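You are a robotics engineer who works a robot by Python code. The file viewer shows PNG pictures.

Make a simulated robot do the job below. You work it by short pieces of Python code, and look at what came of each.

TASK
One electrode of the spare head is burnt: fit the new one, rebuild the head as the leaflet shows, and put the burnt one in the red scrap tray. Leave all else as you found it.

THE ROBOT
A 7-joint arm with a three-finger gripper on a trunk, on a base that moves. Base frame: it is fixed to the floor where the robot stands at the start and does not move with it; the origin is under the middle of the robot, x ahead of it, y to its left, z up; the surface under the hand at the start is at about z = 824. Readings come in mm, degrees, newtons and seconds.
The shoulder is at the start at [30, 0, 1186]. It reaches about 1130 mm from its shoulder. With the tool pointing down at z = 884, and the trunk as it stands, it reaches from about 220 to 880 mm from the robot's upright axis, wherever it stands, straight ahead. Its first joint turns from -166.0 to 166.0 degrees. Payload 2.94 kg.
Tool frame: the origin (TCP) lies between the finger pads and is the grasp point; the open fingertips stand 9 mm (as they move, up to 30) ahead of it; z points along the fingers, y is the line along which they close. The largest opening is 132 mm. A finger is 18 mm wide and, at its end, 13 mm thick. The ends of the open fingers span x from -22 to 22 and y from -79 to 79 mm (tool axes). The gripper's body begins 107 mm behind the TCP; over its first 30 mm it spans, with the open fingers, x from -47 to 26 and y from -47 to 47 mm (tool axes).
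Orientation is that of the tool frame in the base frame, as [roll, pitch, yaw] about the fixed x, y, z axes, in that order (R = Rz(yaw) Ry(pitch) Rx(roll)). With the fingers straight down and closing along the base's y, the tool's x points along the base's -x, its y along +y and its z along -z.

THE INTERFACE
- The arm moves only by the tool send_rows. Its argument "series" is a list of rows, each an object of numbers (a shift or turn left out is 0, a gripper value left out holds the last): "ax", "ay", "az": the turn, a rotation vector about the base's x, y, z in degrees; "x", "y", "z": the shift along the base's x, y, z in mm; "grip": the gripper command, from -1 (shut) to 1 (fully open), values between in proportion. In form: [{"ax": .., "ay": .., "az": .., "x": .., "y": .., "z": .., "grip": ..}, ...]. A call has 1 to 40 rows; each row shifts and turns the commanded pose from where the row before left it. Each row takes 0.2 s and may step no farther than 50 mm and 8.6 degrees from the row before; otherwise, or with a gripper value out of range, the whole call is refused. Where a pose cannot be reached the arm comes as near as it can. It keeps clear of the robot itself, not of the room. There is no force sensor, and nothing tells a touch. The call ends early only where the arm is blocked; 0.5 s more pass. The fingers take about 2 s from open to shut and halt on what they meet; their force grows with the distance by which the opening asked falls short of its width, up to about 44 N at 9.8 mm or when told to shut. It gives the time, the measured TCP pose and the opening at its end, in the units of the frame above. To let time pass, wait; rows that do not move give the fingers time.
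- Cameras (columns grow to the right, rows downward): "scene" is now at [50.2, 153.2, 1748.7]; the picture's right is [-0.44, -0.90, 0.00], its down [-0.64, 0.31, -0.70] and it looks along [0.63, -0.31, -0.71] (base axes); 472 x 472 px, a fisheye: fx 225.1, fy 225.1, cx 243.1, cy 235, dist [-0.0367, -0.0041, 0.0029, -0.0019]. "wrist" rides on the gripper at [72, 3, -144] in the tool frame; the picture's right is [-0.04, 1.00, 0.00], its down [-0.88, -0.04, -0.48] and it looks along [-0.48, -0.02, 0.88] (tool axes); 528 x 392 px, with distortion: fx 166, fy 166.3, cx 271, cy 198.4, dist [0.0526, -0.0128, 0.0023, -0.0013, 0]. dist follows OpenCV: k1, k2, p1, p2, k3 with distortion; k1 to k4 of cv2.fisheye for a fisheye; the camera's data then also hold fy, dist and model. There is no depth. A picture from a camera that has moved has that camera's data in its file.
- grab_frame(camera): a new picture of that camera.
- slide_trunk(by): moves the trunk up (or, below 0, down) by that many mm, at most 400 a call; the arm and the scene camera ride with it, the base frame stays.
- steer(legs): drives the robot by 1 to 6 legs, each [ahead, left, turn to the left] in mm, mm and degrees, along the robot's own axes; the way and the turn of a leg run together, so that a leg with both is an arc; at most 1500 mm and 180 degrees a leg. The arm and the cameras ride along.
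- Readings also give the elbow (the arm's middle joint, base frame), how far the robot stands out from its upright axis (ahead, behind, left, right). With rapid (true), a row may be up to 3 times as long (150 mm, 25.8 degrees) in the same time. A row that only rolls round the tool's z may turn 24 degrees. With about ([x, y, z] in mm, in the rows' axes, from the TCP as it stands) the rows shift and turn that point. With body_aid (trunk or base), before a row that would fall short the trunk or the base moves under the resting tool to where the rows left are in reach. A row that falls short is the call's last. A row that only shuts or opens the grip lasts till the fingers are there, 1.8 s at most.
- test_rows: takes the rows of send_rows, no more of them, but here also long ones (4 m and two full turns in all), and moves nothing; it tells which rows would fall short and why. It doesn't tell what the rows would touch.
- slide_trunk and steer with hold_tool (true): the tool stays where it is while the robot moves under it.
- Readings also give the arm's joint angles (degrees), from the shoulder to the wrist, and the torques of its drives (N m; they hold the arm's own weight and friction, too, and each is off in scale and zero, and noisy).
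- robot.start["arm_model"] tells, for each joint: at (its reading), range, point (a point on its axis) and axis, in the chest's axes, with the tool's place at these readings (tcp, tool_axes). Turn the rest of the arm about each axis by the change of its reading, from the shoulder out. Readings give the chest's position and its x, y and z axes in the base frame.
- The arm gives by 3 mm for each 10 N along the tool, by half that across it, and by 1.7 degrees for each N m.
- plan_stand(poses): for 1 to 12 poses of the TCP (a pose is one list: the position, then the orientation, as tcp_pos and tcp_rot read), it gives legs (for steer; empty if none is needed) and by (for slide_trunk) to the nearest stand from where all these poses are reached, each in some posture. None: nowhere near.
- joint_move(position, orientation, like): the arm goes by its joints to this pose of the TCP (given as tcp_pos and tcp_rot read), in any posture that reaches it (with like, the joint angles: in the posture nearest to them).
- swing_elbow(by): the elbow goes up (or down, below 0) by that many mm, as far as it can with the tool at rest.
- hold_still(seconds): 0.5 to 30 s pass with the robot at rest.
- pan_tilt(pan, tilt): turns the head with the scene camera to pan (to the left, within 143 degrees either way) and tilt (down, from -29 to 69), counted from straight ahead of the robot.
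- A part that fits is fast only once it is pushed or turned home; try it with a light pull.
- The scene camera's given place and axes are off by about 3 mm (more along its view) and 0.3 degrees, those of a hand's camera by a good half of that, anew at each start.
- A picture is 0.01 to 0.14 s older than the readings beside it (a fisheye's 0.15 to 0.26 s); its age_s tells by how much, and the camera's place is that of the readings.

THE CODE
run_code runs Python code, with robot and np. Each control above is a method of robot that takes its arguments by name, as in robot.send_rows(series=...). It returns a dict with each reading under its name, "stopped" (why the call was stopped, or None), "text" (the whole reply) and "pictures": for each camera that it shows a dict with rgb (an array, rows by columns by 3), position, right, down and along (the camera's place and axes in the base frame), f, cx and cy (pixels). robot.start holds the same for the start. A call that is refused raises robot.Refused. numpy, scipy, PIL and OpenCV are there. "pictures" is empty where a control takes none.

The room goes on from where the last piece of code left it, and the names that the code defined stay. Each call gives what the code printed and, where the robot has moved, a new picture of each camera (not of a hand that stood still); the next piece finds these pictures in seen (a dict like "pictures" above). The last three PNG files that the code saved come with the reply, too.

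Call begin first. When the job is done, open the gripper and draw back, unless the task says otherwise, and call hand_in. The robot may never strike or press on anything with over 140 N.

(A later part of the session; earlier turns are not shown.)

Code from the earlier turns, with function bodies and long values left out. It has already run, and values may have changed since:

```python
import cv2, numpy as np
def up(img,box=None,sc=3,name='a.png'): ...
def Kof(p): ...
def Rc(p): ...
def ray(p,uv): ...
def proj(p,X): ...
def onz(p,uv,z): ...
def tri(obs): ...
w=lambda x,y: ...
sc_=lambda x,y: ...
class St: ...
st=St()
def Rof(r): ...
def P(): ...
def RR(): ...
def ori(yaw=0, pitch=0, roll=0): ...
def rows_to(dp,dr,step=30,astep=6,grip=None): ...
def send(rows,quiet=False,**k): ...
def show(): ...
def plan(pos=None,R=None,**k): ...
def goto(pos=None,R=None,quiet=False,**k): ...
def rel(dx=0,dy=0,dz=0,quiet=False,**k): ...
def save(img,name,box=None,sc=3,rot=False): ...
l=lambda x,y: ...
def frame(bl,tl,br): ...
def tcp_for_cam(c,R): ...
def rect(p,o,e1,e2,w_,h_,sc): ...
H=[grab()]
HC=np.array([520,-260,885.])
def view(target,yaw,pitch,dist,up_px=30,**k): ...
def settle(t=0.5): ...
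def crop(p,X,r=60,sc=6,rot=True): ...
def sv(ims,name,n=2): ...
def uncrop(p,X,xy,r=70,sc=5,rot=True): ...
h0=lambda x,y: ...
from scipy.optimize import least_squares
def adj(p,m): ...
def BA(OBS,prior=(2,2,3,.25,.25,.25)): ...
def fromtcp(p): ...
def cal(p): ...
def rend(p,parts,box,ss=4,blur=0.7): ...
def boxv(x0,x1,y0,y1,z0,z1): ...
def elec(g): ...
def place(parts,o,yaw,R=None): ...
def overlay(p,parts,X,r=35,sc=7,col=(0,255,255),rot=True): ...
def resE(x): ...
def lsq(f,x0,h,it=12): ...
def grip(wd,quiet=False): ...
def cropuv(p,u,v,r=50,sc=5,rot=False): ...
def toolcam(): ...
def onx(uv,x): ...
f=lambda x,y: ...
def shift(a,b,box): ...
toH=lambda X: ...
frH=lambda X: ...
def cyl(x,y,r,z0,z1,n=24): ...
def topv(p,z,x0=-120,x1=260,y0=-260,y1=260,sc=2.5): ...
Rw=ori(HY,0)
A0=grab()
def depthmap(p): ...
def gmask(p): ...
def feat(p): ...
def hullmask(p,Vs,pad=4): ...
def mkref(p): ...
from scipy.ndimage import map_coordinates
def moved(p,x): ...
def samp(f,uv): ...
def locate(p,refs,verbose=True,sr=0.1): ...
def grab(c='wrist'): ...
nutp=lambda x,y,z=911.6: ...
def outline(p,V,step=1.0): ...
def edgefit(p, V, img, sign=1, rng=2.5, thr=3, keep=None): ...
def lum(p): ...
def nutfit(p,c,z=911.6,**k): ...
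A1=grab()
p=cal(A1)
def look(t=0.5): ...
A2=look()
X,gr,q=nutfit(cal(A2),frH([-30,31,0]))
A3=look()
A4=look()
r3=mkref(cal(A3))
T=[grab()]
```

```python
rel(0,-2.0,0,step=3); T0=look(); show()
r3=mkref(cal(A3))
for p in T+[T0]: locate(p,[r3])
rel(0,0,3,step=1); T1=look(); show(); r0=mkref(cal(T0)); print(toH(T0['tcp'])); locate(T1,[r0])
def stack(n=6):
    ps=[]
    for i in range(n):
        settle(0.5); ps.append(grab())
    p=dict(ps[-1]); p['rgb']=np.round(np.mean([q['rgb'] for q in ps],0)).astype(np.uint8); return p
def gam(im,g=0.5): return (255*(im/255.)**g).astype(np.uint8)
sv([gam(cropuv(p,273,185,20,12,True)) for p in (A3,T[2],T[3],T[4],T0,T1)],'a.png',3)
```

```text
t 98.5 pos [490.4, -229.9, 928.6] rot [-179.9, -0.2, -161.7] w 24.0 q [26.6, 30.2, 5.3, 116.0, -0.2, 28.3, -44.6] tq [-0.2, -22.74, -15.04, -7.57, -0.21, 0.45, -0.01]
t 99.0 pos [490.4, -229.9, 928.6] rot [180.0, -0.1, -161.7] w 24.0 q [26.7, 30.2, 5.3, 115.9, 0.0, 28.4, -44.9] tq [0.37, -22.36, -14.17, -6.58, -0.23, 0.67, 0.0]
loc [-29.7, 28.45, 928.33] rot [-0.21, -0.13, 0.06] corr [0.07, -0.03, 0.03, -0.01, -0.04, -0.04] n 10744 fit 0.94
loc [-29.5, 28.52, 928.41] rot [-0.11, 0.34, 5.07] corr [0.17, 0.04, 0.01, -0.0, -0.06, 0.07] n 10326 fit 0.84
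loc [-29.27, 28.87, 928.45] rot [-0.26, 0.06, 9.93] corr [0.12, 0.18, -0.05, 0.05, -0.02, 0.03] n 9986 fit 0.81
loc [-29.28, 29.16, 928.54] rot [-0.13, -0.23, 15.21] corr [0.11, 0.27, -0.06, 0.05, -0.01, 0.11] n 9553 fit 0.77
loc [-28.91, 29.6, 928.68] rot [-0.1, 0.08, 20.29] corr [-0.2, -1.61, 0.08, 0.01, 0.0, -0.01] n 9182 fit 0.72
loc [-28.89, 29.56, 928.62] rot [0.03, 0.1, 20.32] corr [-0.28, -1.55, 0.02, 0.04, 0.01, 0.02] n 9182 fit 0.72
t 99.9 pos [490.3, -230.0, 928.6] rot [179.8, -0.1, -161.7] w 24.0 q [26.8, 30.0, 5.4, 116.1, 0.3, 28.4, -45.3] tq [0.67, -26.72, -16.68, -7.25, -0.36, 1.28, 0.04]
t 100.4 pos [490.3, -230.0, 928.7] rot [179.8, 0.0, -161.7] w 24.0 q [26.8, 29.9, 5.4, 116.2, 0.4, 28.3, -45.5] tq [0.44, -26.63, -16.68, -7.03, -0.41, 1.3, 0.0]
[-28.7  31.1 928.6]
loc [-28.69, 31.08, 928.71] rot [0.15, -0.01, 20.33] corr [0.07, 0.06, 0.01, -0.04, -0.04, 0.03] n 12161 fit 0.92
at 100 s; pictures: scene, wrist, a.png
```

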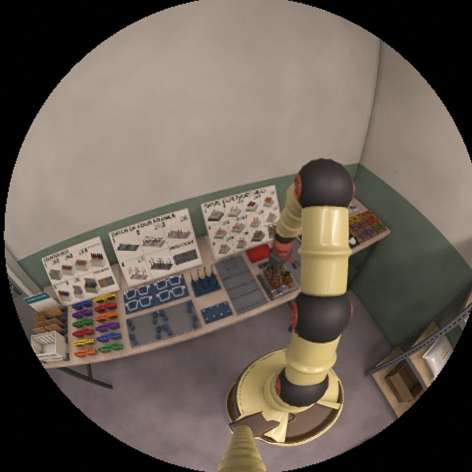

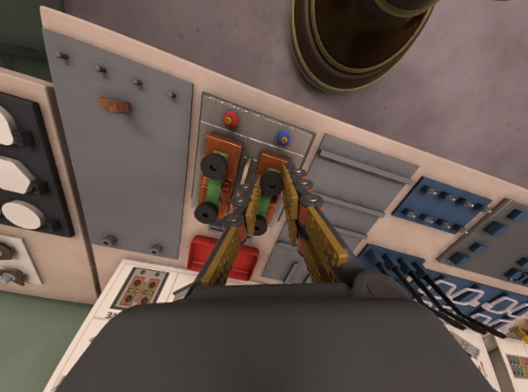

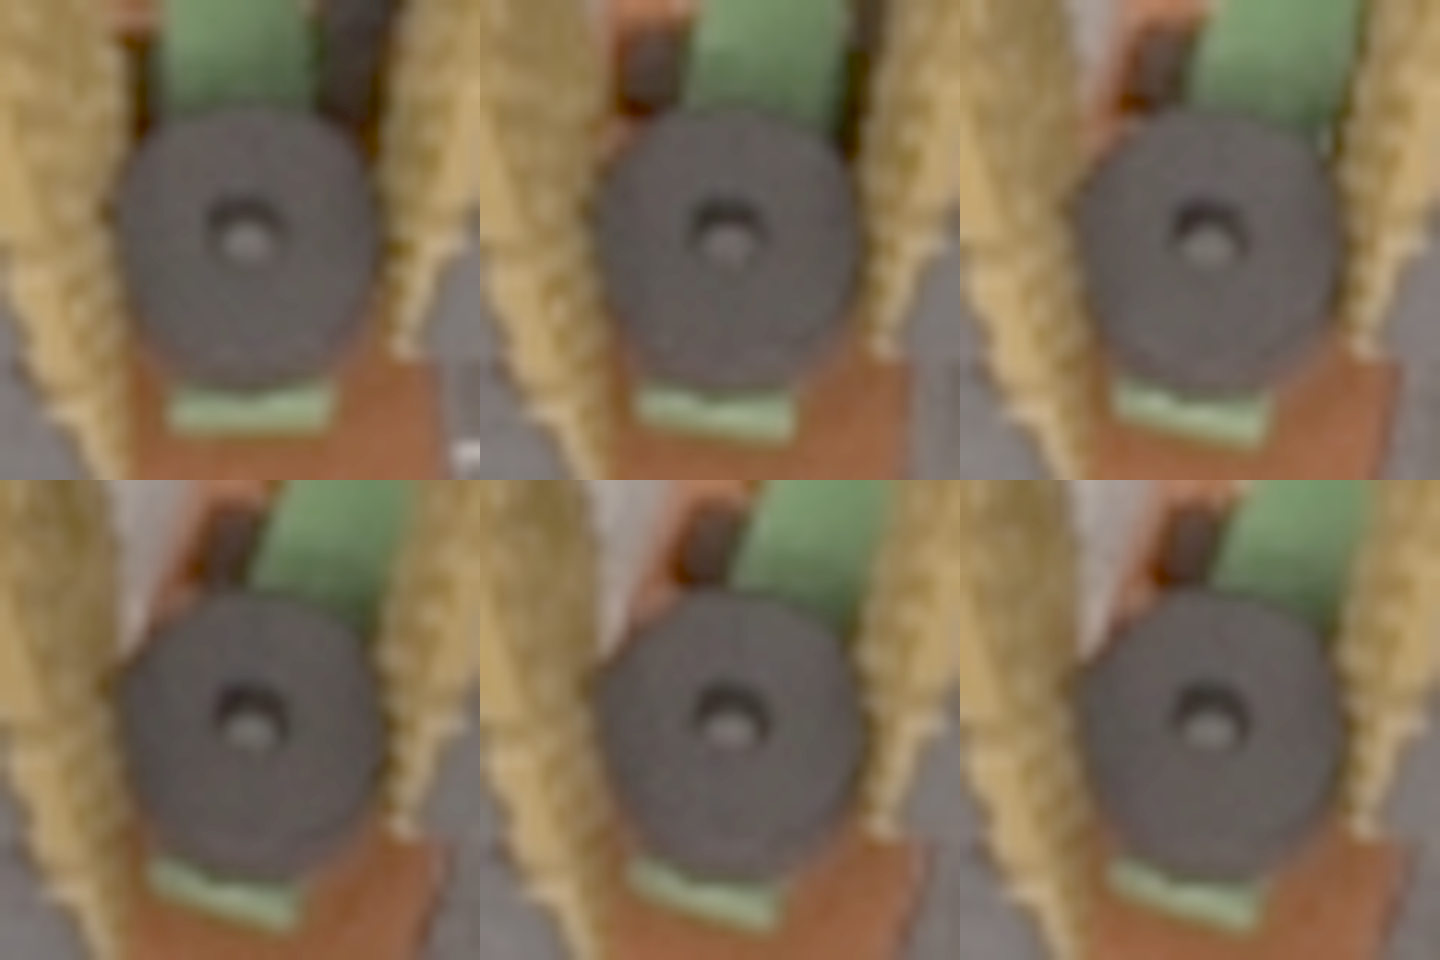

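```python
rel(0,0.6,-2.3,step=3); 
send([dict(az=5)]*3); T2=look(); show(); locate(T2,[r3])
grip(36); T3=look(); locate(T3,[r3])
send([dict(az=-7)]*5); T4=look(); show(); l=locate(T4,[r3])
X,gr,q=nutfit(l,frH([-30,31,0])); print('nut',toH(X),gr,q)
l2=locate(A2,[r3]); X,gr,q=nutfit(l2,frH([-30,31,0])); print('nut before',toH(X),gr,q)
sv([gam(cropuv(p,273,185,20,12,True)) for p in (A2,T2,T3,T4)],'a.png',2)
```

```text
t 100.9 pos [490.3, -230.0, 928.7] rot [179.8, 0.1, -161.6] w 24.0 q [26.8, 30.0, 5.4, 116.1, 0.5, 28.3, -45.5] tq [0.3, -23.18, -14.43, -6.04, -0.43, 1.16, 0.05]
t 101.9 pos [490.0, -229.6, 928.8] rot [179.9, 0.4, -147.2] w 24.0 q [26.9, 29.7, 5.8, 116.0, 1.0, 28.1, -60.5] tq [0.19, -23.97, -15.01, -7.0, -0.66, 0.62, -0.06]
t 102.4 pos [490.0, -229.6, 928.8] rot [179.9, 0.4, -147.2] w 24.0 q [26.9, 29.7, 5.8, 116.0, 0.9, 28.1, -60.6] tq [0.24, -23.57, -15.21, -7.29, -0.43, 0.69, -0.07]
loc [-29.34, 30.03, 928.99] rot [0.22, -0.35, 34.91] corr [-0.32, -1.36, 0.19, 0.0, 0.02, 0.11] n 7606 fit 0.62
t 104.2 pos [489.8, -229.3, 928.8] rot [-179.9, -0.1, -146.6] w 35.6 q [26.7, 29.8, 5.8, 115.9, -0.1, 28.2, -60.0] tq [-0.69, -23.67, -15.85, -8.43, -0.18, -0.07, 0.04]
loc [-29.83, 29.6, 929.26] rot [-0.11, 0.09, 35.44] corr [-0.62, -2.08, 0.46, 0.0, 0.02, 0.04] n 7292 fit 0.62
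t 106.5 pos [490.0, -229.5, 929.0] rot [180.0, 0.2, 178.1] w 35.6 q [26.8, 29.3, 6.7, 115.4, 0.2, 28.3, -25.1] tq [-0.85, -23.65, -15.86, -8.35, -0.19, -0.12, -0.01]
t 107.0 pos [490.2, -229.6, 928.9] rot [180.0, 0.2, 178.2] w 35.6 q [26.8, 29.3, 6.7, 115.4, 0.2, 28.3, -25.1] tq [-0.75, -23.88, -15.86, -8.28, -0.2, -0.1, -0.03]
loc [-29.55, 28.85, 929.36] rot [-0.03, -0.17, 0.28] corr [-0.76, -2.53, 0.46, -0.02, 0.03, 0.08] n 10264 fit 0.88
nut [-29.4  29.2 911.6] -0.14807173217284597 0.5611350801083815
loc [-30.03, 29.8, 929.16] rot [-0.07, -0.13, 0.01] corr [0.69, -1.66, -0.04, 0.03, -0.04, 0.01] n 9683 fit 0.9
nut before [-29.   29.1 911.6] 0.06071162909105692 0.594530247348224
at 107 s; pictures: scene, wrist, a.png
```

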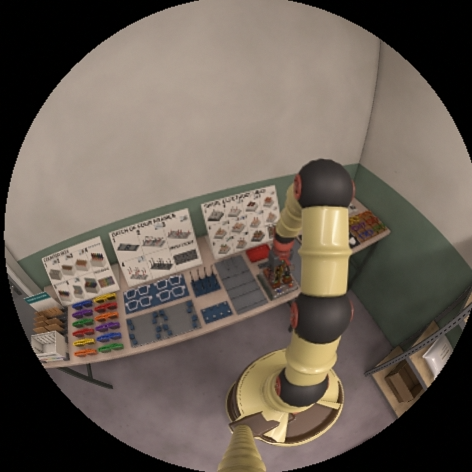

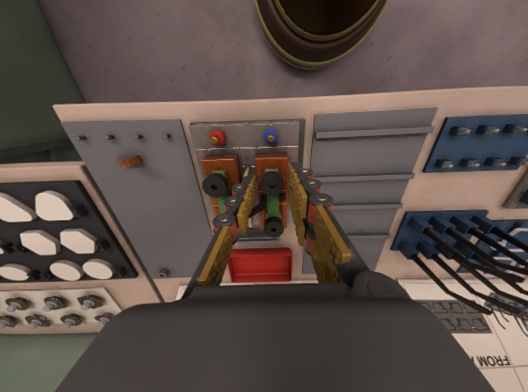

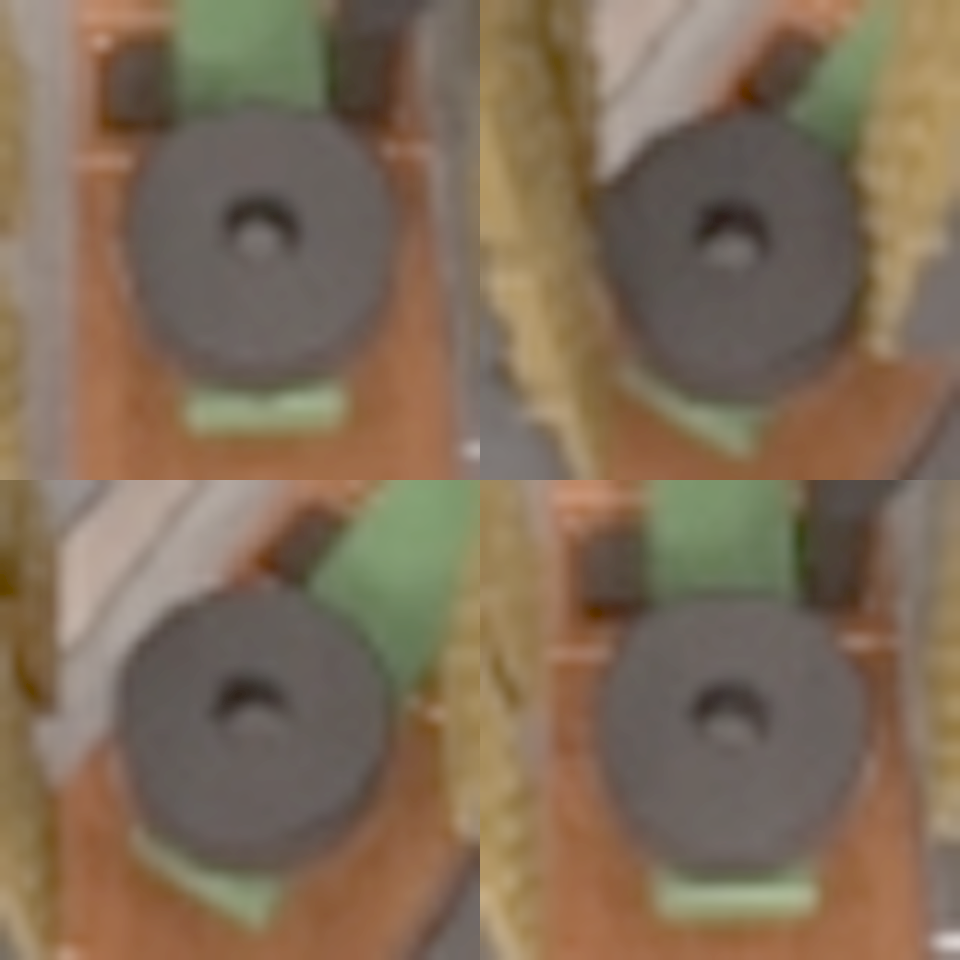

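```python
def turn(a,step=8,dz=0,quiet=True):
    n=int(np.ceil(abs(a)/step)); return send([dict(az=float(a/n),z=float(dz/n))]*n,quiet=quiet)
def yawrel(): return np.degrees((RR()*Rw.inv()).as_rotvec())[2]
turned={'A':35}
grip(33,True); turn(-50)
for k in range(3):
    grip(21,True); a=look(); z0=locate(a,[r3],False)['tcp'][2]; print('grip',st.r['grip_width'],st.r['joint torques'])
    turn(80,dz=0.8); b=look(); z1=locate(b,[r3],False)['tcp'][2]; show(); turned['A']+=80
    print('z',round(z0,2),round(z1,2))
    grip(33,True)
    if k<2: turn(-80,dz=-0.8)
turn(-30,dz=-.8); T5=look(); l=locate(T5,[r3]); X,gr,q=nutfit(l,frH([-30,31,0])); print('nut',toH(X),gr,q)
sv([gam(cropuv(p,273,185,25,10,True)) for p in (A2,T4,T5)],'a.png',3)
```

```text
grip 24.3 [-2.65, -23.87, -16.68, -9.36, 0.28, -0.28, -0.05]
t 115.0 pos [489.3, -231.5, 930.0] rot [179.8, -0.1, -151.7] w 23.9 q [26.8, 27.9, 9.6, 113.5, 0.1, 29.0, -55.1] tq [-2.44, -24.09, -17.24, -9.61, 0.21, -0.33, 0.02]
z 929.18 929.46
grip 24.4 [-3.0, -23.85, -16.9, -9.38, 0.46, -0.41, 0.05]
t 124.0 pos [489.4, -231.3, 928.9] rot [179.8, -0.1, -151.7] w 24.4 q [26.8, 26.6, 12.9, 111.7, 0.1, 28.7, -55.1] tq [-2.62, -25.36, -17.04, -8.15, 0.07, 0.31, 0.07]
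z 929.18 929.15
grip 24.7 [-3.05, -24.07, -17.46, -9.47, 0.55, -0.62, -0.01]
t 132.8 pos [488.7, -231.8, 929.8] rot [179.9, 0.2, -151.7] w 24.7 q [26.8, 25.0, 15.8, 110.2, 0.3, 28.7, -55.3] tq [-2.37, -24.35, -17.16, -8.11, 0.24, 0.55, 0.03]
z 929.31 929.31
loc [-30.04, 29.49, 929.06] rot [0.42, 0.23, 0.46] corr [-0.44, -1.98, 0.06, -0.09, -0.06, 0.06] n 10266 fit 0.87
nut [-28.7  29.  911.6] 0.08522939686992641 0.4481689573125832
at 136 s; pictures: scene, wrist, a.png
```

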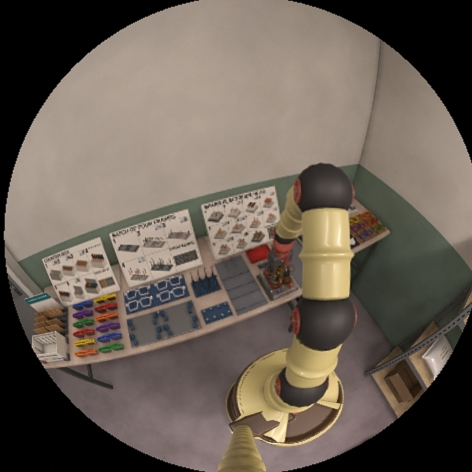

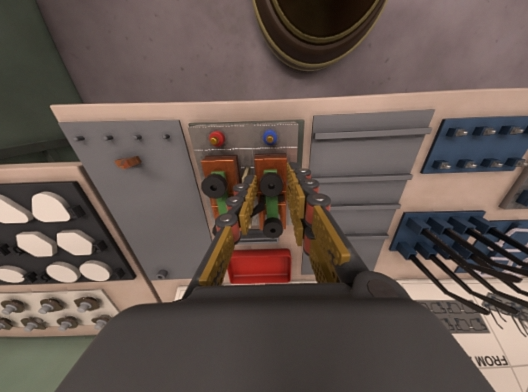

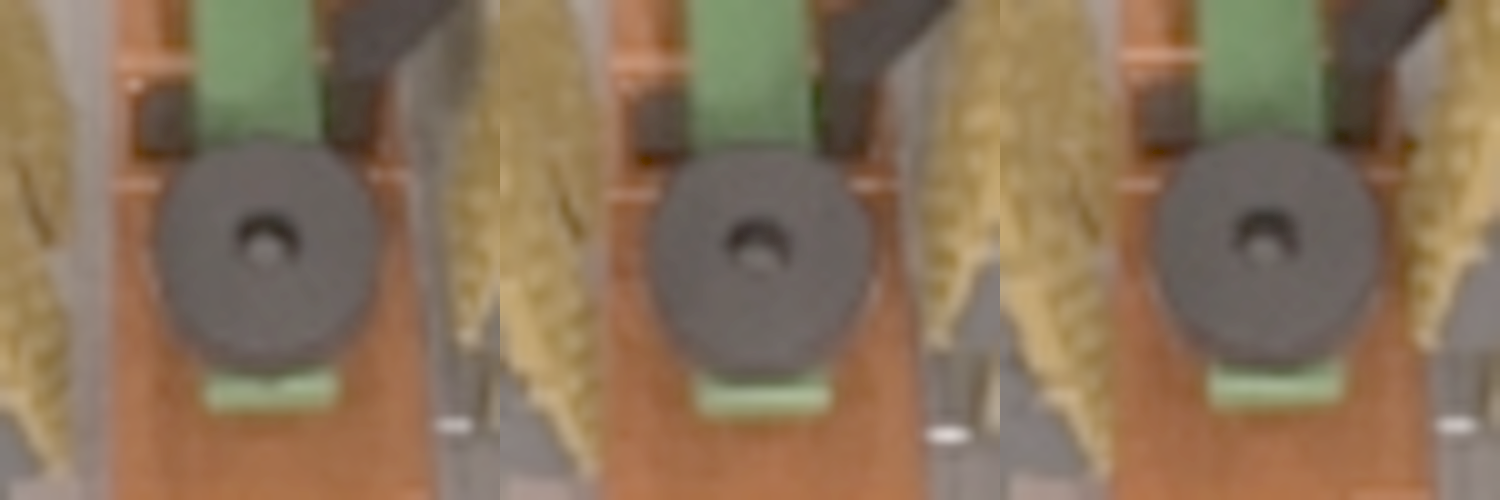

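```python
rel(0.3,-0.9,-0.3,quiet=True); grip(17); a=look(); locate(a,[r3]); tq0=np.array(st.r['joint torques']); A5=a
U=[a]
for k in range(6):
    rel(0,0,1.2,quiet=True); b=look(); U.append(b); l=locate(b,[r3]); print(k,np.array(st.r['joint torques'])-tq0,st.r['grip_width'],shift(a,b,(264,180,281,200)))
    if l['tcp'][2]>931.5: break
sv([gam(cropuv(p,273,185,25,10,True)) for p in (U[0],U[-2],U[-1])],'a.png',3)
```

```text
t 138.1 pos [489.1, -230.6, 929.4] rot [179.8, 0.2, 178.3] w 23.9 q [27.0, 24.8, 16.3, 109.8, 1.0, 28.8, -26.2] tq [0.41, -23.64, -17.27, -9.11, -0.57, -0.39, 0.0]
loc [-29.14, 29.08, 929.35] rot [0.3, -0.22, 0.44] corr [0.76, -1.32, -0.05, 0.11, -0.02, 0.14] n 10724 fit 0.88
loc [-29.16, 28.96, 929.38] rot [0.38, -0.23, 0.45] corr [0.73, -1.34, -0.02, -0.01, -0.02, 0.05] n 10720 fit 0.88
0 [-0.4 -1.7 -1.4 -0.5  0.2 -0.1 -0.1] 23.9 [-0.  0.]
loc [-29.16, 28.95, 929.38] rot [0.37, -0.23, 0.46] corr [0.73, -1.45, -0.02, -0.02, -0.01, 0.06] n 10719 fit 0.88
1 [-0.5 -3.2 -2.8 -1.2  0.1 -0.1  0. ] 23.9 [-0.1 -0. ]
loc [-29.15, 28.94, 929.37] rot [0.36, -0.22, 0.46] corr [0.74, -1.45, -0.03, -0.03, -0.01, 0.06] n 10719 fit 0.88
2 [-0.1 -4.8 -4.  -2.1  0.2 -0.3 -0.1] 23.9 [-0. -0.]
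loc [-29.15, 28.92, 929.4] rot [0.34, -0.23, 0.47] corr [0.73, -1.48, -0.0, -0.05, -0.02, -0.03] n 10699 fit 0.88
3 [-0.7 -6.3 -5.  -2.8  0.1 -0.2 -0. ] 23.9 [-0. -0.]
loc [-29.14, 28.92, 929.41] rot [0.36, -0.25, 0.46] corr [0.75, -1.48, 0.01, -0.04, -0.04, -0.04] n 10699 fit 0.88
4 [-0.4 -7.6 -6.2 -3.7  0.1 -0.1 -0. ] 23.9 [ 0. -0.]
loc [-29.18, 28.92, 929.45] rot [0.32, -0.34, 0.42] corr [0.71, -1.48, 0.05, -0.07, -0.03, 0.02] n 10721 fit 0.88
5 [-0.3 -9.1 -6.3 -2.4  0.2  0.5 -0.1] 23.9 [-0.  -0.1]
at 144 s; pictures: scene, wrist, a.png
```

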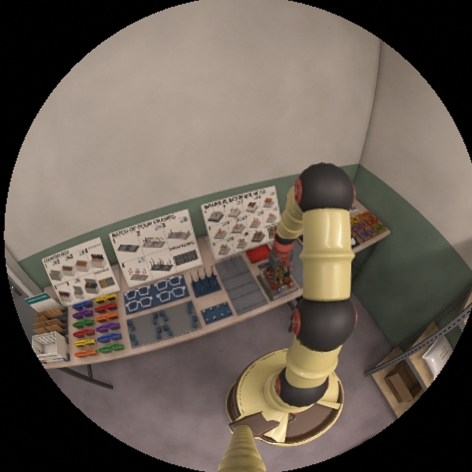

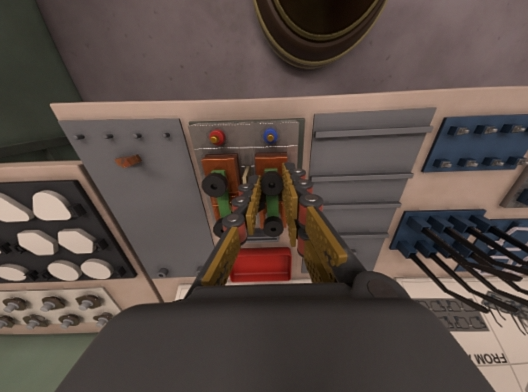

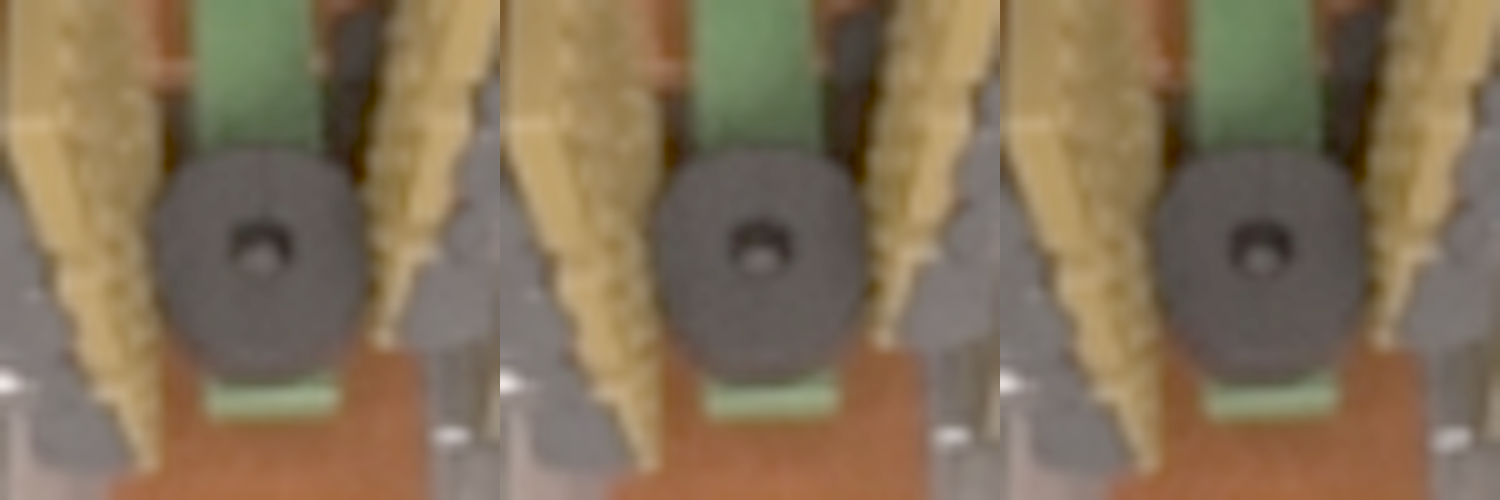

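```python
rel(0,0,-7.2,step=3); grip(40,True); rel(0,0,45,step=15,quiet=True)
t,R=view(HC,-90,42,245,45)
goto(t+[0,0,10],R,quiet=True); goto(t,R); V1=look()
sv([overlay(cal(p),[frH(cyl(x,31,12.8,911.6,911.6)) for x in (-30,30)],frH([0,31,895]),45,9) for p in (H[5],V1)],'a.png',1)
sv([gam(crop(cal(p),frH([0,31,895]),45,9)) for p in (H[5],V1)],'b.png',1)
```

```text
t 144.7 pos [489.1, -230.6, 929.4] rot [179.7, 0.4, 178.5] w 23.9 q [27.0, 24.6, 16.4, 109.9, 1.1, 28.6, -26.4] tq [-0.05, -24.49, -18.5, -9.65, -0.64, 0.05, 0.05]
t 151.9 pos [519.1, -208.7, 963.7] rot [-179.7, 41.7, 90.1] w 40.0 q [3.6, 7.0, 49.3, 92.5, -62.1, 48.7, 136.5] tq [-1.11, -20.83, -18.77, -9.13, -1.14, 0.94, 0.06]
at 152 s; pictures: scene, wrist, a.png, b.png
```

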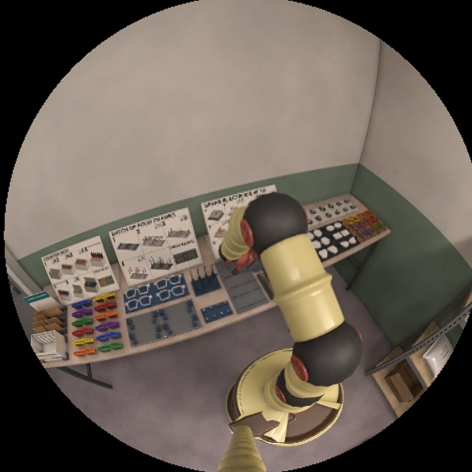

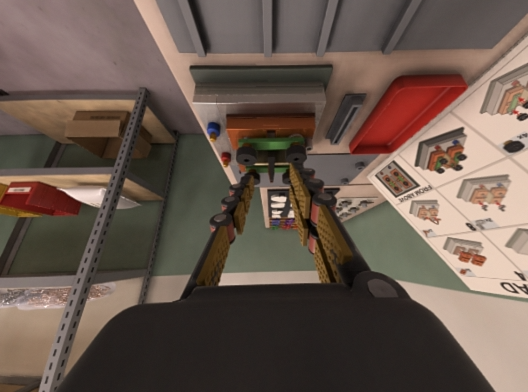

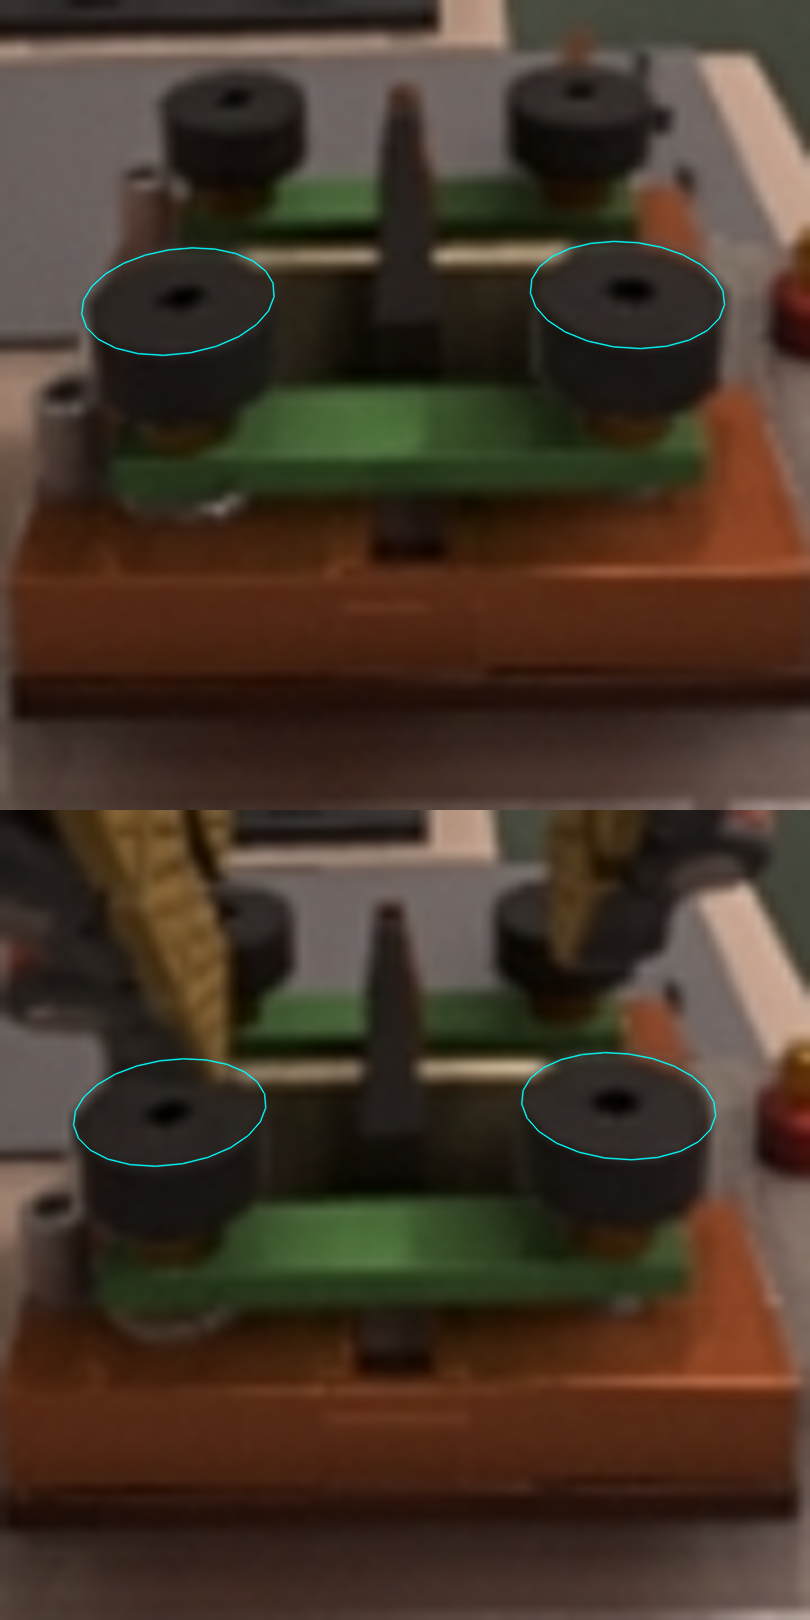

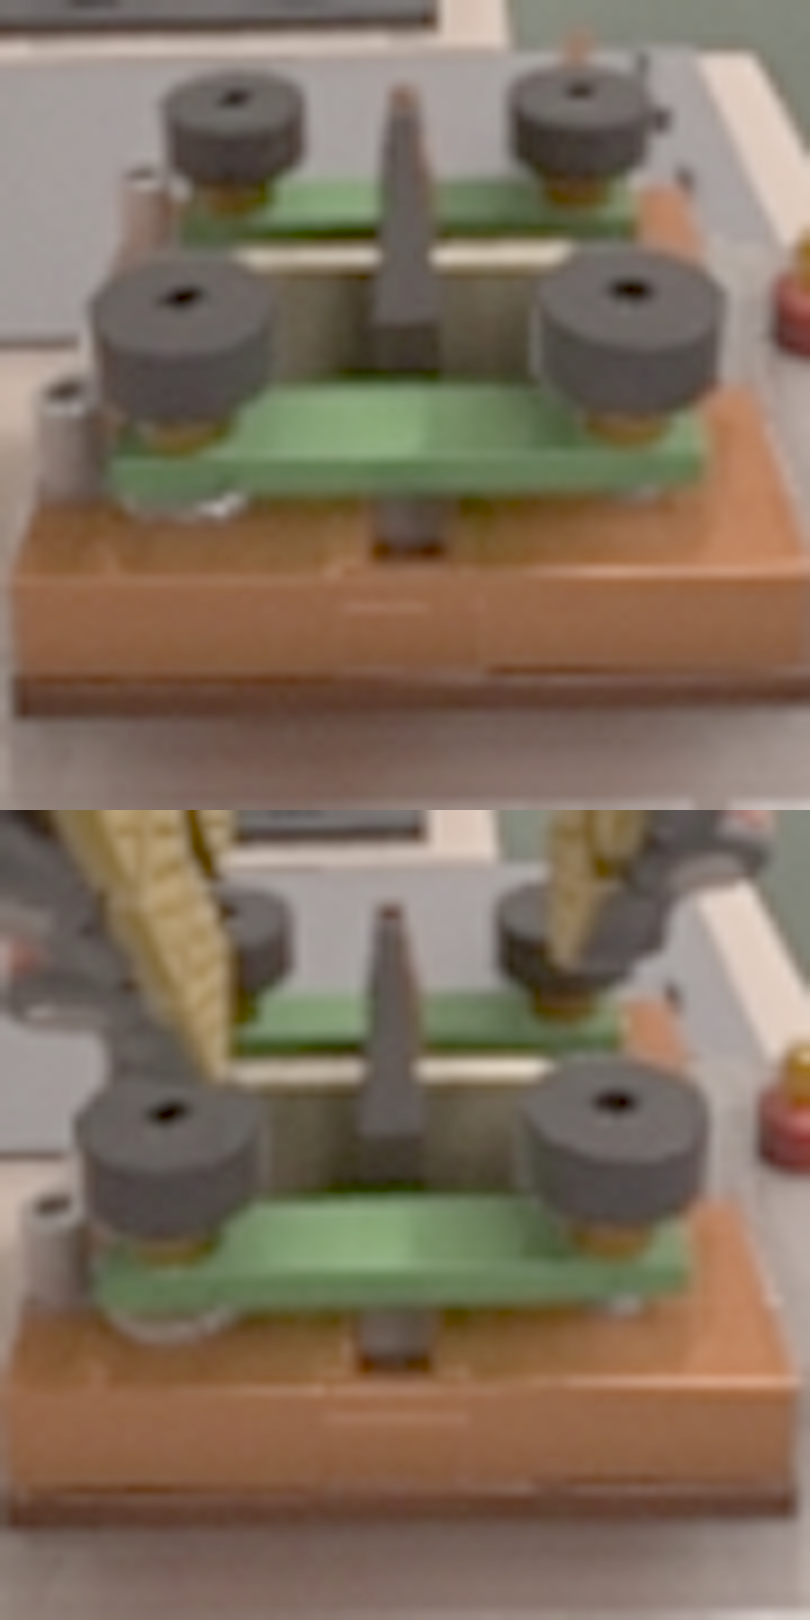

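```python
import time
def lshift(a,b,X,r):
    ua=proj(a,X); ub=proj(b,X)
    uu,vv=np.meshgrid(np.arange(-r[0],r[0]+.1,.5),np.arange(-r[1],r[1]+.1,.5))
    g=lambda p:np.sqrt(p['rgb'].astype(float).mean(2))
    A=map_coordinates(g(a),[vv+ua[1],uu+ua[0]],order=3); A=(A-A.mean())/A.std(); gb=g(b)
    def f(x):
        B=map_coordinates(gb,[vv+ub[1]+x[1],uu+ub[0]+x[0]],order=3); return ((B-B.mean())/B.std()-A).ravel()
    return np.round(least_squares(f,[0,0],diff_step=None,x_scale=.1).x,2)
a,b=cal(H[5]),cal(V1)
for n,X,r in (('NA hole',[-30,31,911.6],(5,3)),('NB hole',[30,31,911.6],(5,3)),('strap A',[-37,39,888],(6,3)),('strap B',[37,39,888],(6,3)),('blkA',[-50,50,882],(6,5)),('blkB',[50,50,882],(6,5))):
    print(n,lshift(a,b,frH(X),r).tolist())
print(proj(a,frH([-30,31,912.6]))-proj(a,frH([-30,31,911.6])))
```

```text
NA hole [0.72, -0.05]
NB hole [0.68, -0.48]
strap A [0.77, -0.05]
strap B [0.58, -0.3]
blkA [0.74, -0.44]
blkB [0.6, -0.43]
[-0.   0.7]
at 152 s; pictures: none, as the robot has not moved
```

```python
t0=time.time()
def servo(target,refs,R=None,n=3,tol=0.35,verbose=False):
    for i in range(n):
        p=look(); l=locate(p,refs,False); e=frH(target)-l['tcp']
        dr=np.zeros(3) if R is None else np.degrees((R*l['R'].inv()).as_rotvec())
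        if verbose: print('servo',np.round(e,2).tolist(),np.round(dr,2).tolist(),round(l['fit'],2))
        if np.abs(e).max()<tol and np.abs(dr).max()<0.3: break
        send(rows_to(e,dr,step=8),quiet=True)
    return l
goto(frH([-30,31,975]),Rw,quiet=True); goto(frH([-29.5,30.5,945]),Rw,step=10,quiet=True)
servo([-29.3,29,945],[r3],Rw,verbose=True); grip(33,True); servo([-29.3,29,929.5],[r3],Rw,verbose=True)
def unscrew(key,xy,z,refs,n,lo=-50,hi=30,first=True):
    if first: turn(lo,step=16)
    for k in range(n):
        l=servo([xy[0],xy[1],z],refs,n=1,tol=0.5)
        grip(21,True); a=look(); z0=locate(a,refs,False)['tcp'][2]
        turn(hi-lo,step=16,dz=0.8); turned[key]+=hi-lo; tq=st.r['joint torques']
        rel(0,0,2,quiet=True); b=look(); z1=locate(b,refs,False)['tcp'][2]
        print(turned[key],'open',np.round(toH(l['tcp']),1).tolist(),'z',round(z0,2),round(z1,2),'w',st.r['grip_width'],tq,st.r['joint angles'][1:4])
        if z1-z0>1.3: print('FREE'); return True,z
        z+=0.2
        rel(0,0,-2.6,quiet=True); grip(33,True); turn(lo-hi,step=16)
    return False,z
free,zA=unscrew('A',(-29.3,29.1),929.5,[r3],6)
print(time.time()-t0)
```

```text
servo [-0.5, -1.85, -1.46] [0.01, -0.15, 0.02] 0.82
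servo [0.42, 0.31, 0.23] [0.17, 0.31, -0.49] 0.83
servo [-0.23, -0.02, -0.05] [-0.09, -0.19, 0.02] 0.82
servo [-0.34, 0.4, -15.79] [-0.12, -0.21, 0.02] 0.83
servo [0.47, -0.17, 0.49] [0.01, 0.1, 0.0] 0.93
servo [-0.2, -0.17, -0.19] [0.01, 0.1, 0.01] 0.87
355 open [-29.2, 28.9, 929.8] z 929.98 929.95 w 23.8 [0.21, -24.97, -19.31, -10.89, -0.37, -0.28, 0.0] [22.5, 18.4, 108.6]
435 open [-29.3, 29.2, 930.5] z 928.65 928.98 w 24.5 [0.0, -24.12, -18.68, -10.04, -0.62, -0.03, 0.04] [21.7, 20.7, 107.4]
515 open [-29.1, 28.4, 929.8] z 929.88 930.04 w 24.3 [-4.01, -23.98, -18.7, -9.62, 0.7, -0.1, 0.05] [20.6, 22.6, 106.1]
595 open [-29.5, 29.7, 929.8] z 930.19 930.4 w 24.3 [-0.3, -24.82, -18.8, -9.96, -0.28, -0.27, 0.08] [19.9, 24.5, 105.2]
675 open [-29.3, 29.5, 931.3] z 929.92 930.22 w 24.2 [-0.03, -22.55, -18.14, -9.08, -0.51, -0.04, 0.02] [19.2, 26.0, 104.2]
755 open [-29.7, 28.4, 930.7] z 929.96 930.06 w 24.0 [-2.97, -24.3, -20.65, -11.69, 0.23, -0.91, -0.04] [18.6, 27.3, 103.2]
89.73625802993774
at 217 s; pictures: scene, wrist
```

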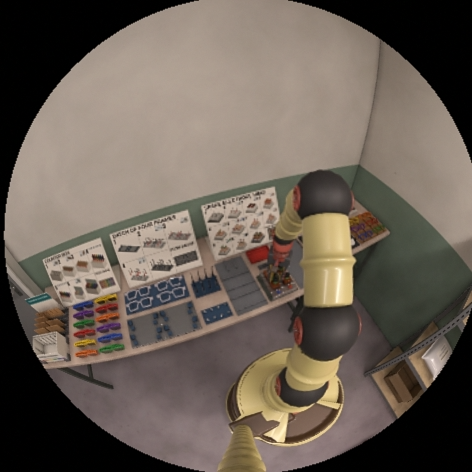

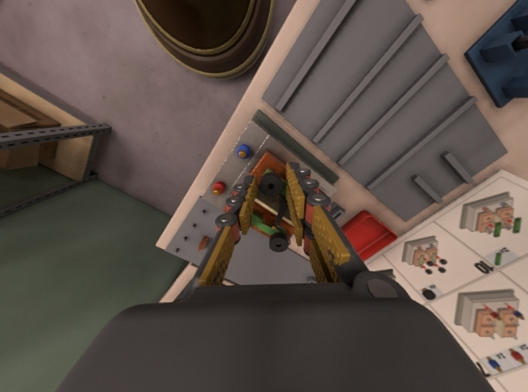

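```python
def unscrew(key,xy,z,refs,n,lo=-50,hi=30,first=True):
    if first: turn(lo,step=16)
    for k in range(n):
        l=locate(look(),refs,False); e=frH([xy[0],xy[1],z])-l['tcp']
        if np.abs(e).max()>0.6: rel(*(e*0.5),quiet=True)
        grip(21,True); a=grab(); z0=locate(a,refs,False)['tcp'][2]
        turn(hi-lo,step=16,dz=0.8); turned[key]+=hi-lo; tq=st.r['joint torques']
        rel(0,0,2,quiet=True); b=look(); z1=locate(b,refs,False)['tcp'][2]
        print(turned[key],'open',np.round(toH(l['tcp']),1).tolist(),'z',round(z0,2),round(z1,2),'w',st.r['grip_width'],tq)
        if z1-z0>1.1: print('FREE'); return True,z
        z+=0.2
        rel(0,0,-2.6,quiet=True); grip(33,True); turn(lo-hi,step=16)
    return False,z
free,zA=unscrew('A',(-29.3,29.1),zA,[r3],9,first=False)
```

```text
835 open [-29.3, 29.7, 931.1] z 931.22 931.21 w 24.4 [-2.05, -23.22, -18.09, -9.39, 0.13, -0.33, 0.16]
915 open [-28.9, 29.2, 931.4] z 930.81 931.3 w 24.5 [-2.14, -22.39, -18.42, -9.55, 0.14, -0.21, 0.0]
995 open [-28.8, 29.0, 931.1] z 931.52 931.21 w 24.5 [-2.33, -24.61, -19.85, -10.03, -0.02, -0.36, 0.08]
1075 open [-29.4, 28.8, 931.5] z 931.91 931.81 w 24.1 [-0.66, -23.57, -18.98, -9.97, -0.23, -0.56, 0.1]
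1155 open [-29.0, 28.9, 932.3] z 931.76 931.91 w 24.7 [-2.62, -22.86, -18.49, -10.01, 0.1, -0.26, 0.02]
1235 open [-29.1, 29.6, 932.2] z 931.61 931.95 w 24.7 [-1.94, -22.93, -17.99, -8.12, 0.26, 0.14, -0.05]
1315 open [-29.7, 28.9, 932.9] z 932.09 932.54 w 24.3 [-2.32, -23.51, -19.54, -9.45, -0.08, -0.1, 0.25]
1395 open [-29.2, 29.4, 932.6] z 931.64 931.91 w 23.9 [-1.91, -23.54, -20.12, -10.75, 0.22, -0.29, 0.04]
1475 open [-28.6, 29.2, 933.4] z 932.03 932.41 w 24.2 [-3.05, -22.49, -19.14, -9.91, 0.14, -0.11, 0.03]
at 286 s; pictures: scene, wrist
```

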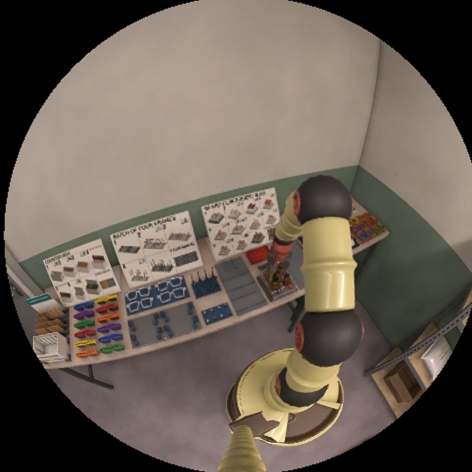

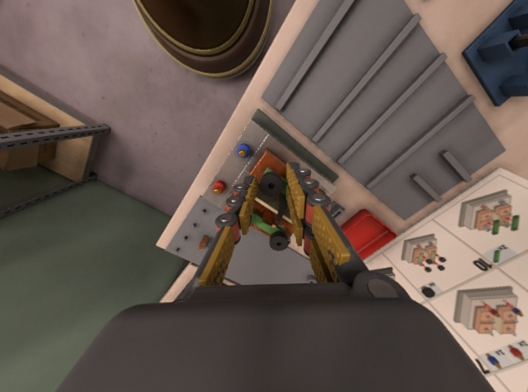

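```python
turn(50,step=16); grip(40,True); rel(0,0,45,step=15,quiet=True)
def sideview():
    t,R=view(HC,-90,42,245,45)
    goto(t+[0,0,10],R,quiet=True,grip=0.3); goto(t,R); return look()
V2=sideview()
sv([gam(crop(cal(p),frH([0,31,895]),45,9)) for p in (H[5],V2)],'b.png',1)
```

```text
t 294.4 pos [518.9, -209.9, 964.8] rot [-179.8, 42.2, 90.0] w 85.0 q [3.5, -3.7, 68.9, 78.0, -58.6, 51.8, 130.7] tq [-0.8, -19.33, -20.5, -10.1, -1.28, 0.9, 0.11]
at 295 s; pictures: scene, wrist, b.png
```

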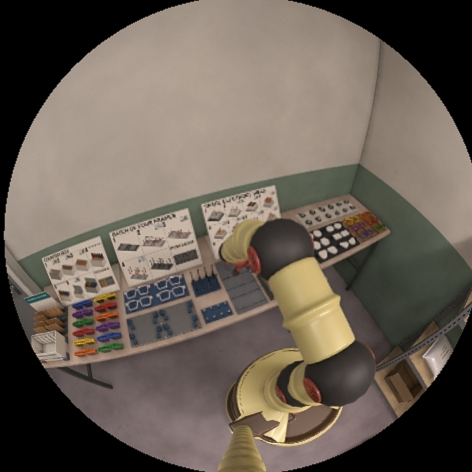

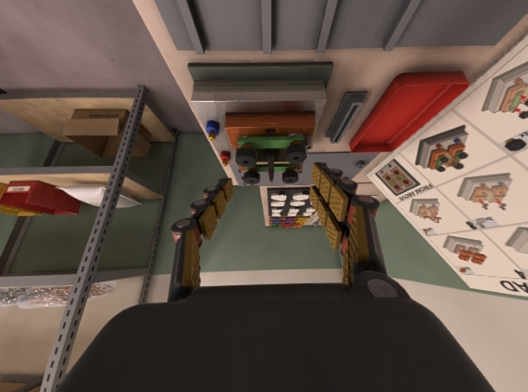

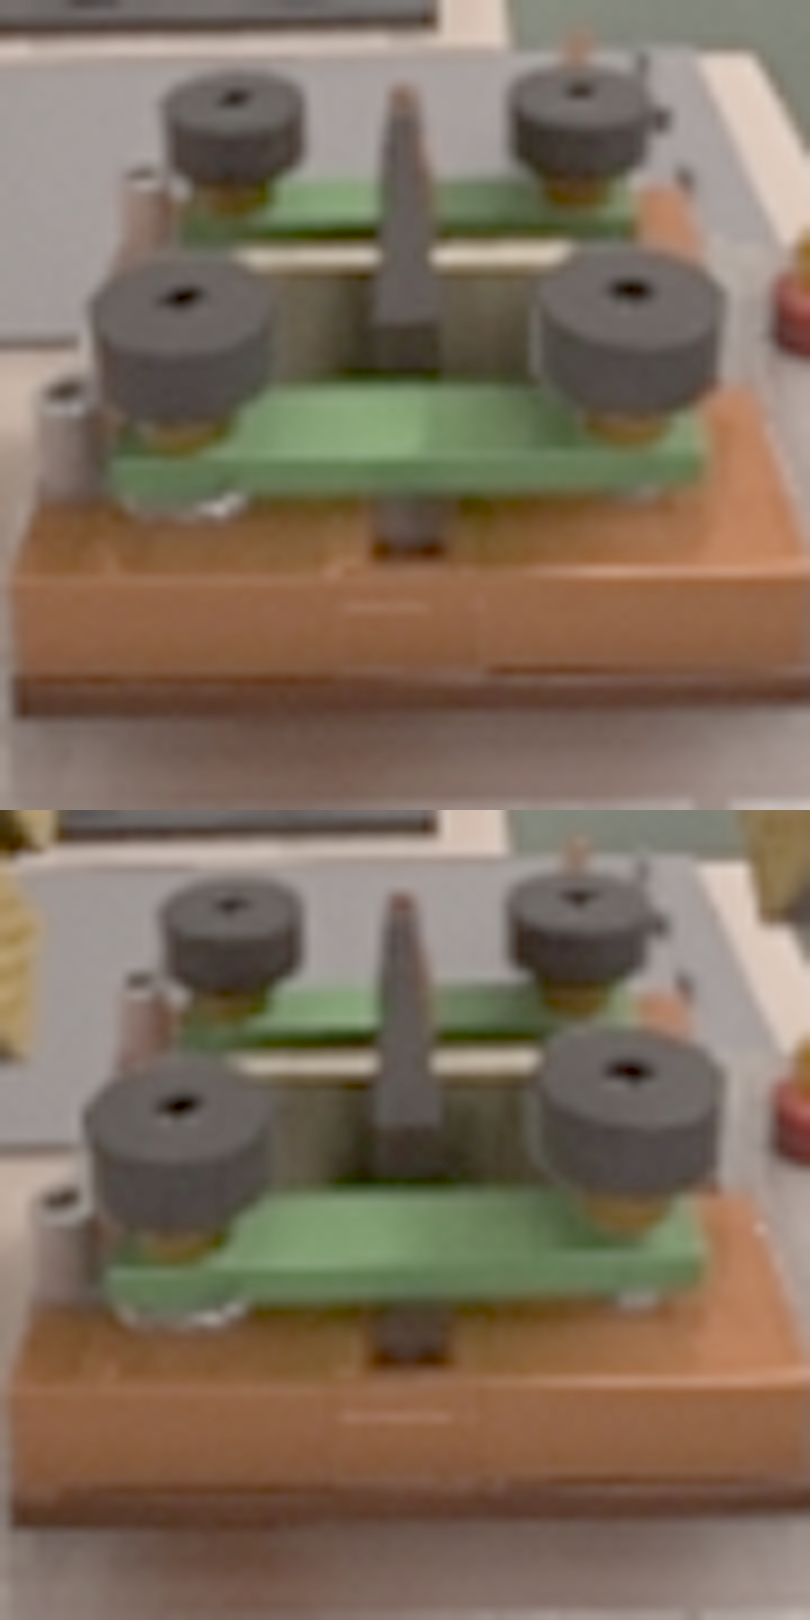

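```python
goto(frH([-30,31,980]),Rw,quiet=True); grip(40,True); goto(frH([-29.5,30.5,950]),Rw,step=10,quiet=True)
servo([-29.3,29,950],[r3],Rw); grip(33,True); zA=933.3; servo([-29.3,29,zA],[r3],Rw,verbose=True)
free,zA=unscrew('A',(-29.3,29.1),zA,[r3],10,first=True)
```

```text
servo [-0.1, -0.15, -16.45] [-0.18, -0.1, 0.22] 0.82
servo [0.25, 0.5, -0.22] [0.39, -0.02, 0.18] 0.87
servo [-0.37, 0.09, 0.39] [-0.12, 0.1, 0.21] 0.86
1555 open [-29.2, 29.0, 934.5] z 933.7 935.85 w 24.2 [-2.3, -20.96, -18.12, -9.47, 0.04, 0.14, -0.03]
FREE
at 316 s; pictures: scene, wrist
```

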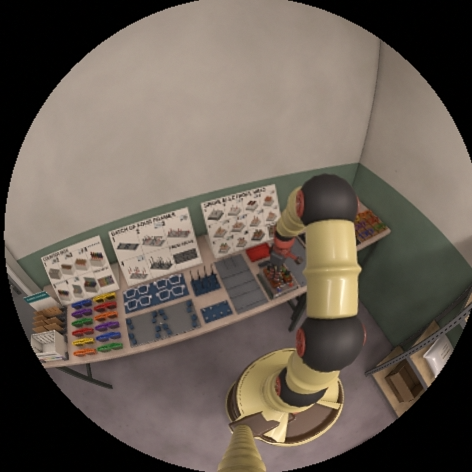

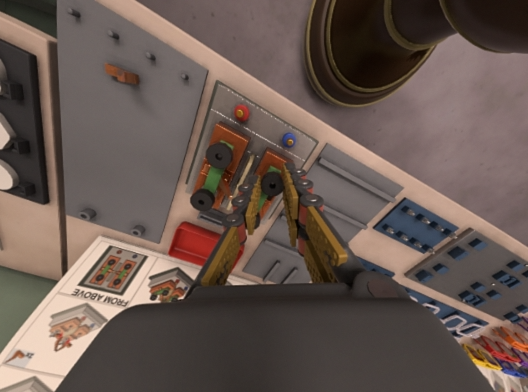

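```python
UA=[grab()]
for k in range(4):
    rel(0,0,2.5,step=1.5,quiet=True); p=look(); UA.append(p); locate(p,[r3]); print(st.r['joint torques'],st.r['grip_width'],shift(UA[0],p,(266,180,279,200)))
rel(0,0,10,step=3,quiet=True); turn(-30); p=look(); UA.append(p); locate(p,[r3])
sv([gam(cropuv(p,273,185,25,10,True)) for p in UA],'a.png',3)
```

```text
loc [-29.34, 29.24, 938.7] rot [-0.06, -0.02, 30.18] corr [-0.64, -1.15, -0.5, 0.04, 0.01, 0.08] n 8205 fit 0.65
[-0.81, -21.44, -18.57, -9.88, -0.21, -0.07, 0.03] 24.2 [-0.1 -0.2]
loc [-29.27, 28.79, 941.18] rot [-0.06, -0.05, 30.17] corr [0.71, -0.6, -0.32, 0.04, -0.02, 0.07] n 8207 fit 0.64
[-0.56, -21.6, -18.64, -9.87, -0.16, -0.09, 0.07] 24.2 [-0.1 -0.4]
loc [-29.38, 29.57, 943.18] rot [-0.07, -0.04, 30.18] corr [0.33, -0.61, 0.18, 0.03, -0.01, 0.08] n 8211 fit 0.64
[-0.76, -21.3, -18.41, -9.8, -0.25, -0.1, 0.04] 24.2 [-0.2 -0.5]
loc [-29.41, 28.97, 945.24] rot [-0.07, -0.03, 30.18] corr [-0.02, -1.42, -0.36, 0.03, -0.0, 0.08] n 8249 fit 0.64
[-0.84, -21.79, -18.66, -9.77, -0.2, -0.03, 0.03] 24.2 [-0.4 -0.4]
loc [-30.06, 29.05, 956.16] rot [0.12, 0.11, 0.42] corr [-0.87, -2.42, -0.34, -0.08, 0.02, 0.12] n 10650 fit 0.8
at 324 s; pictures: scene, wrist, a.png
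```

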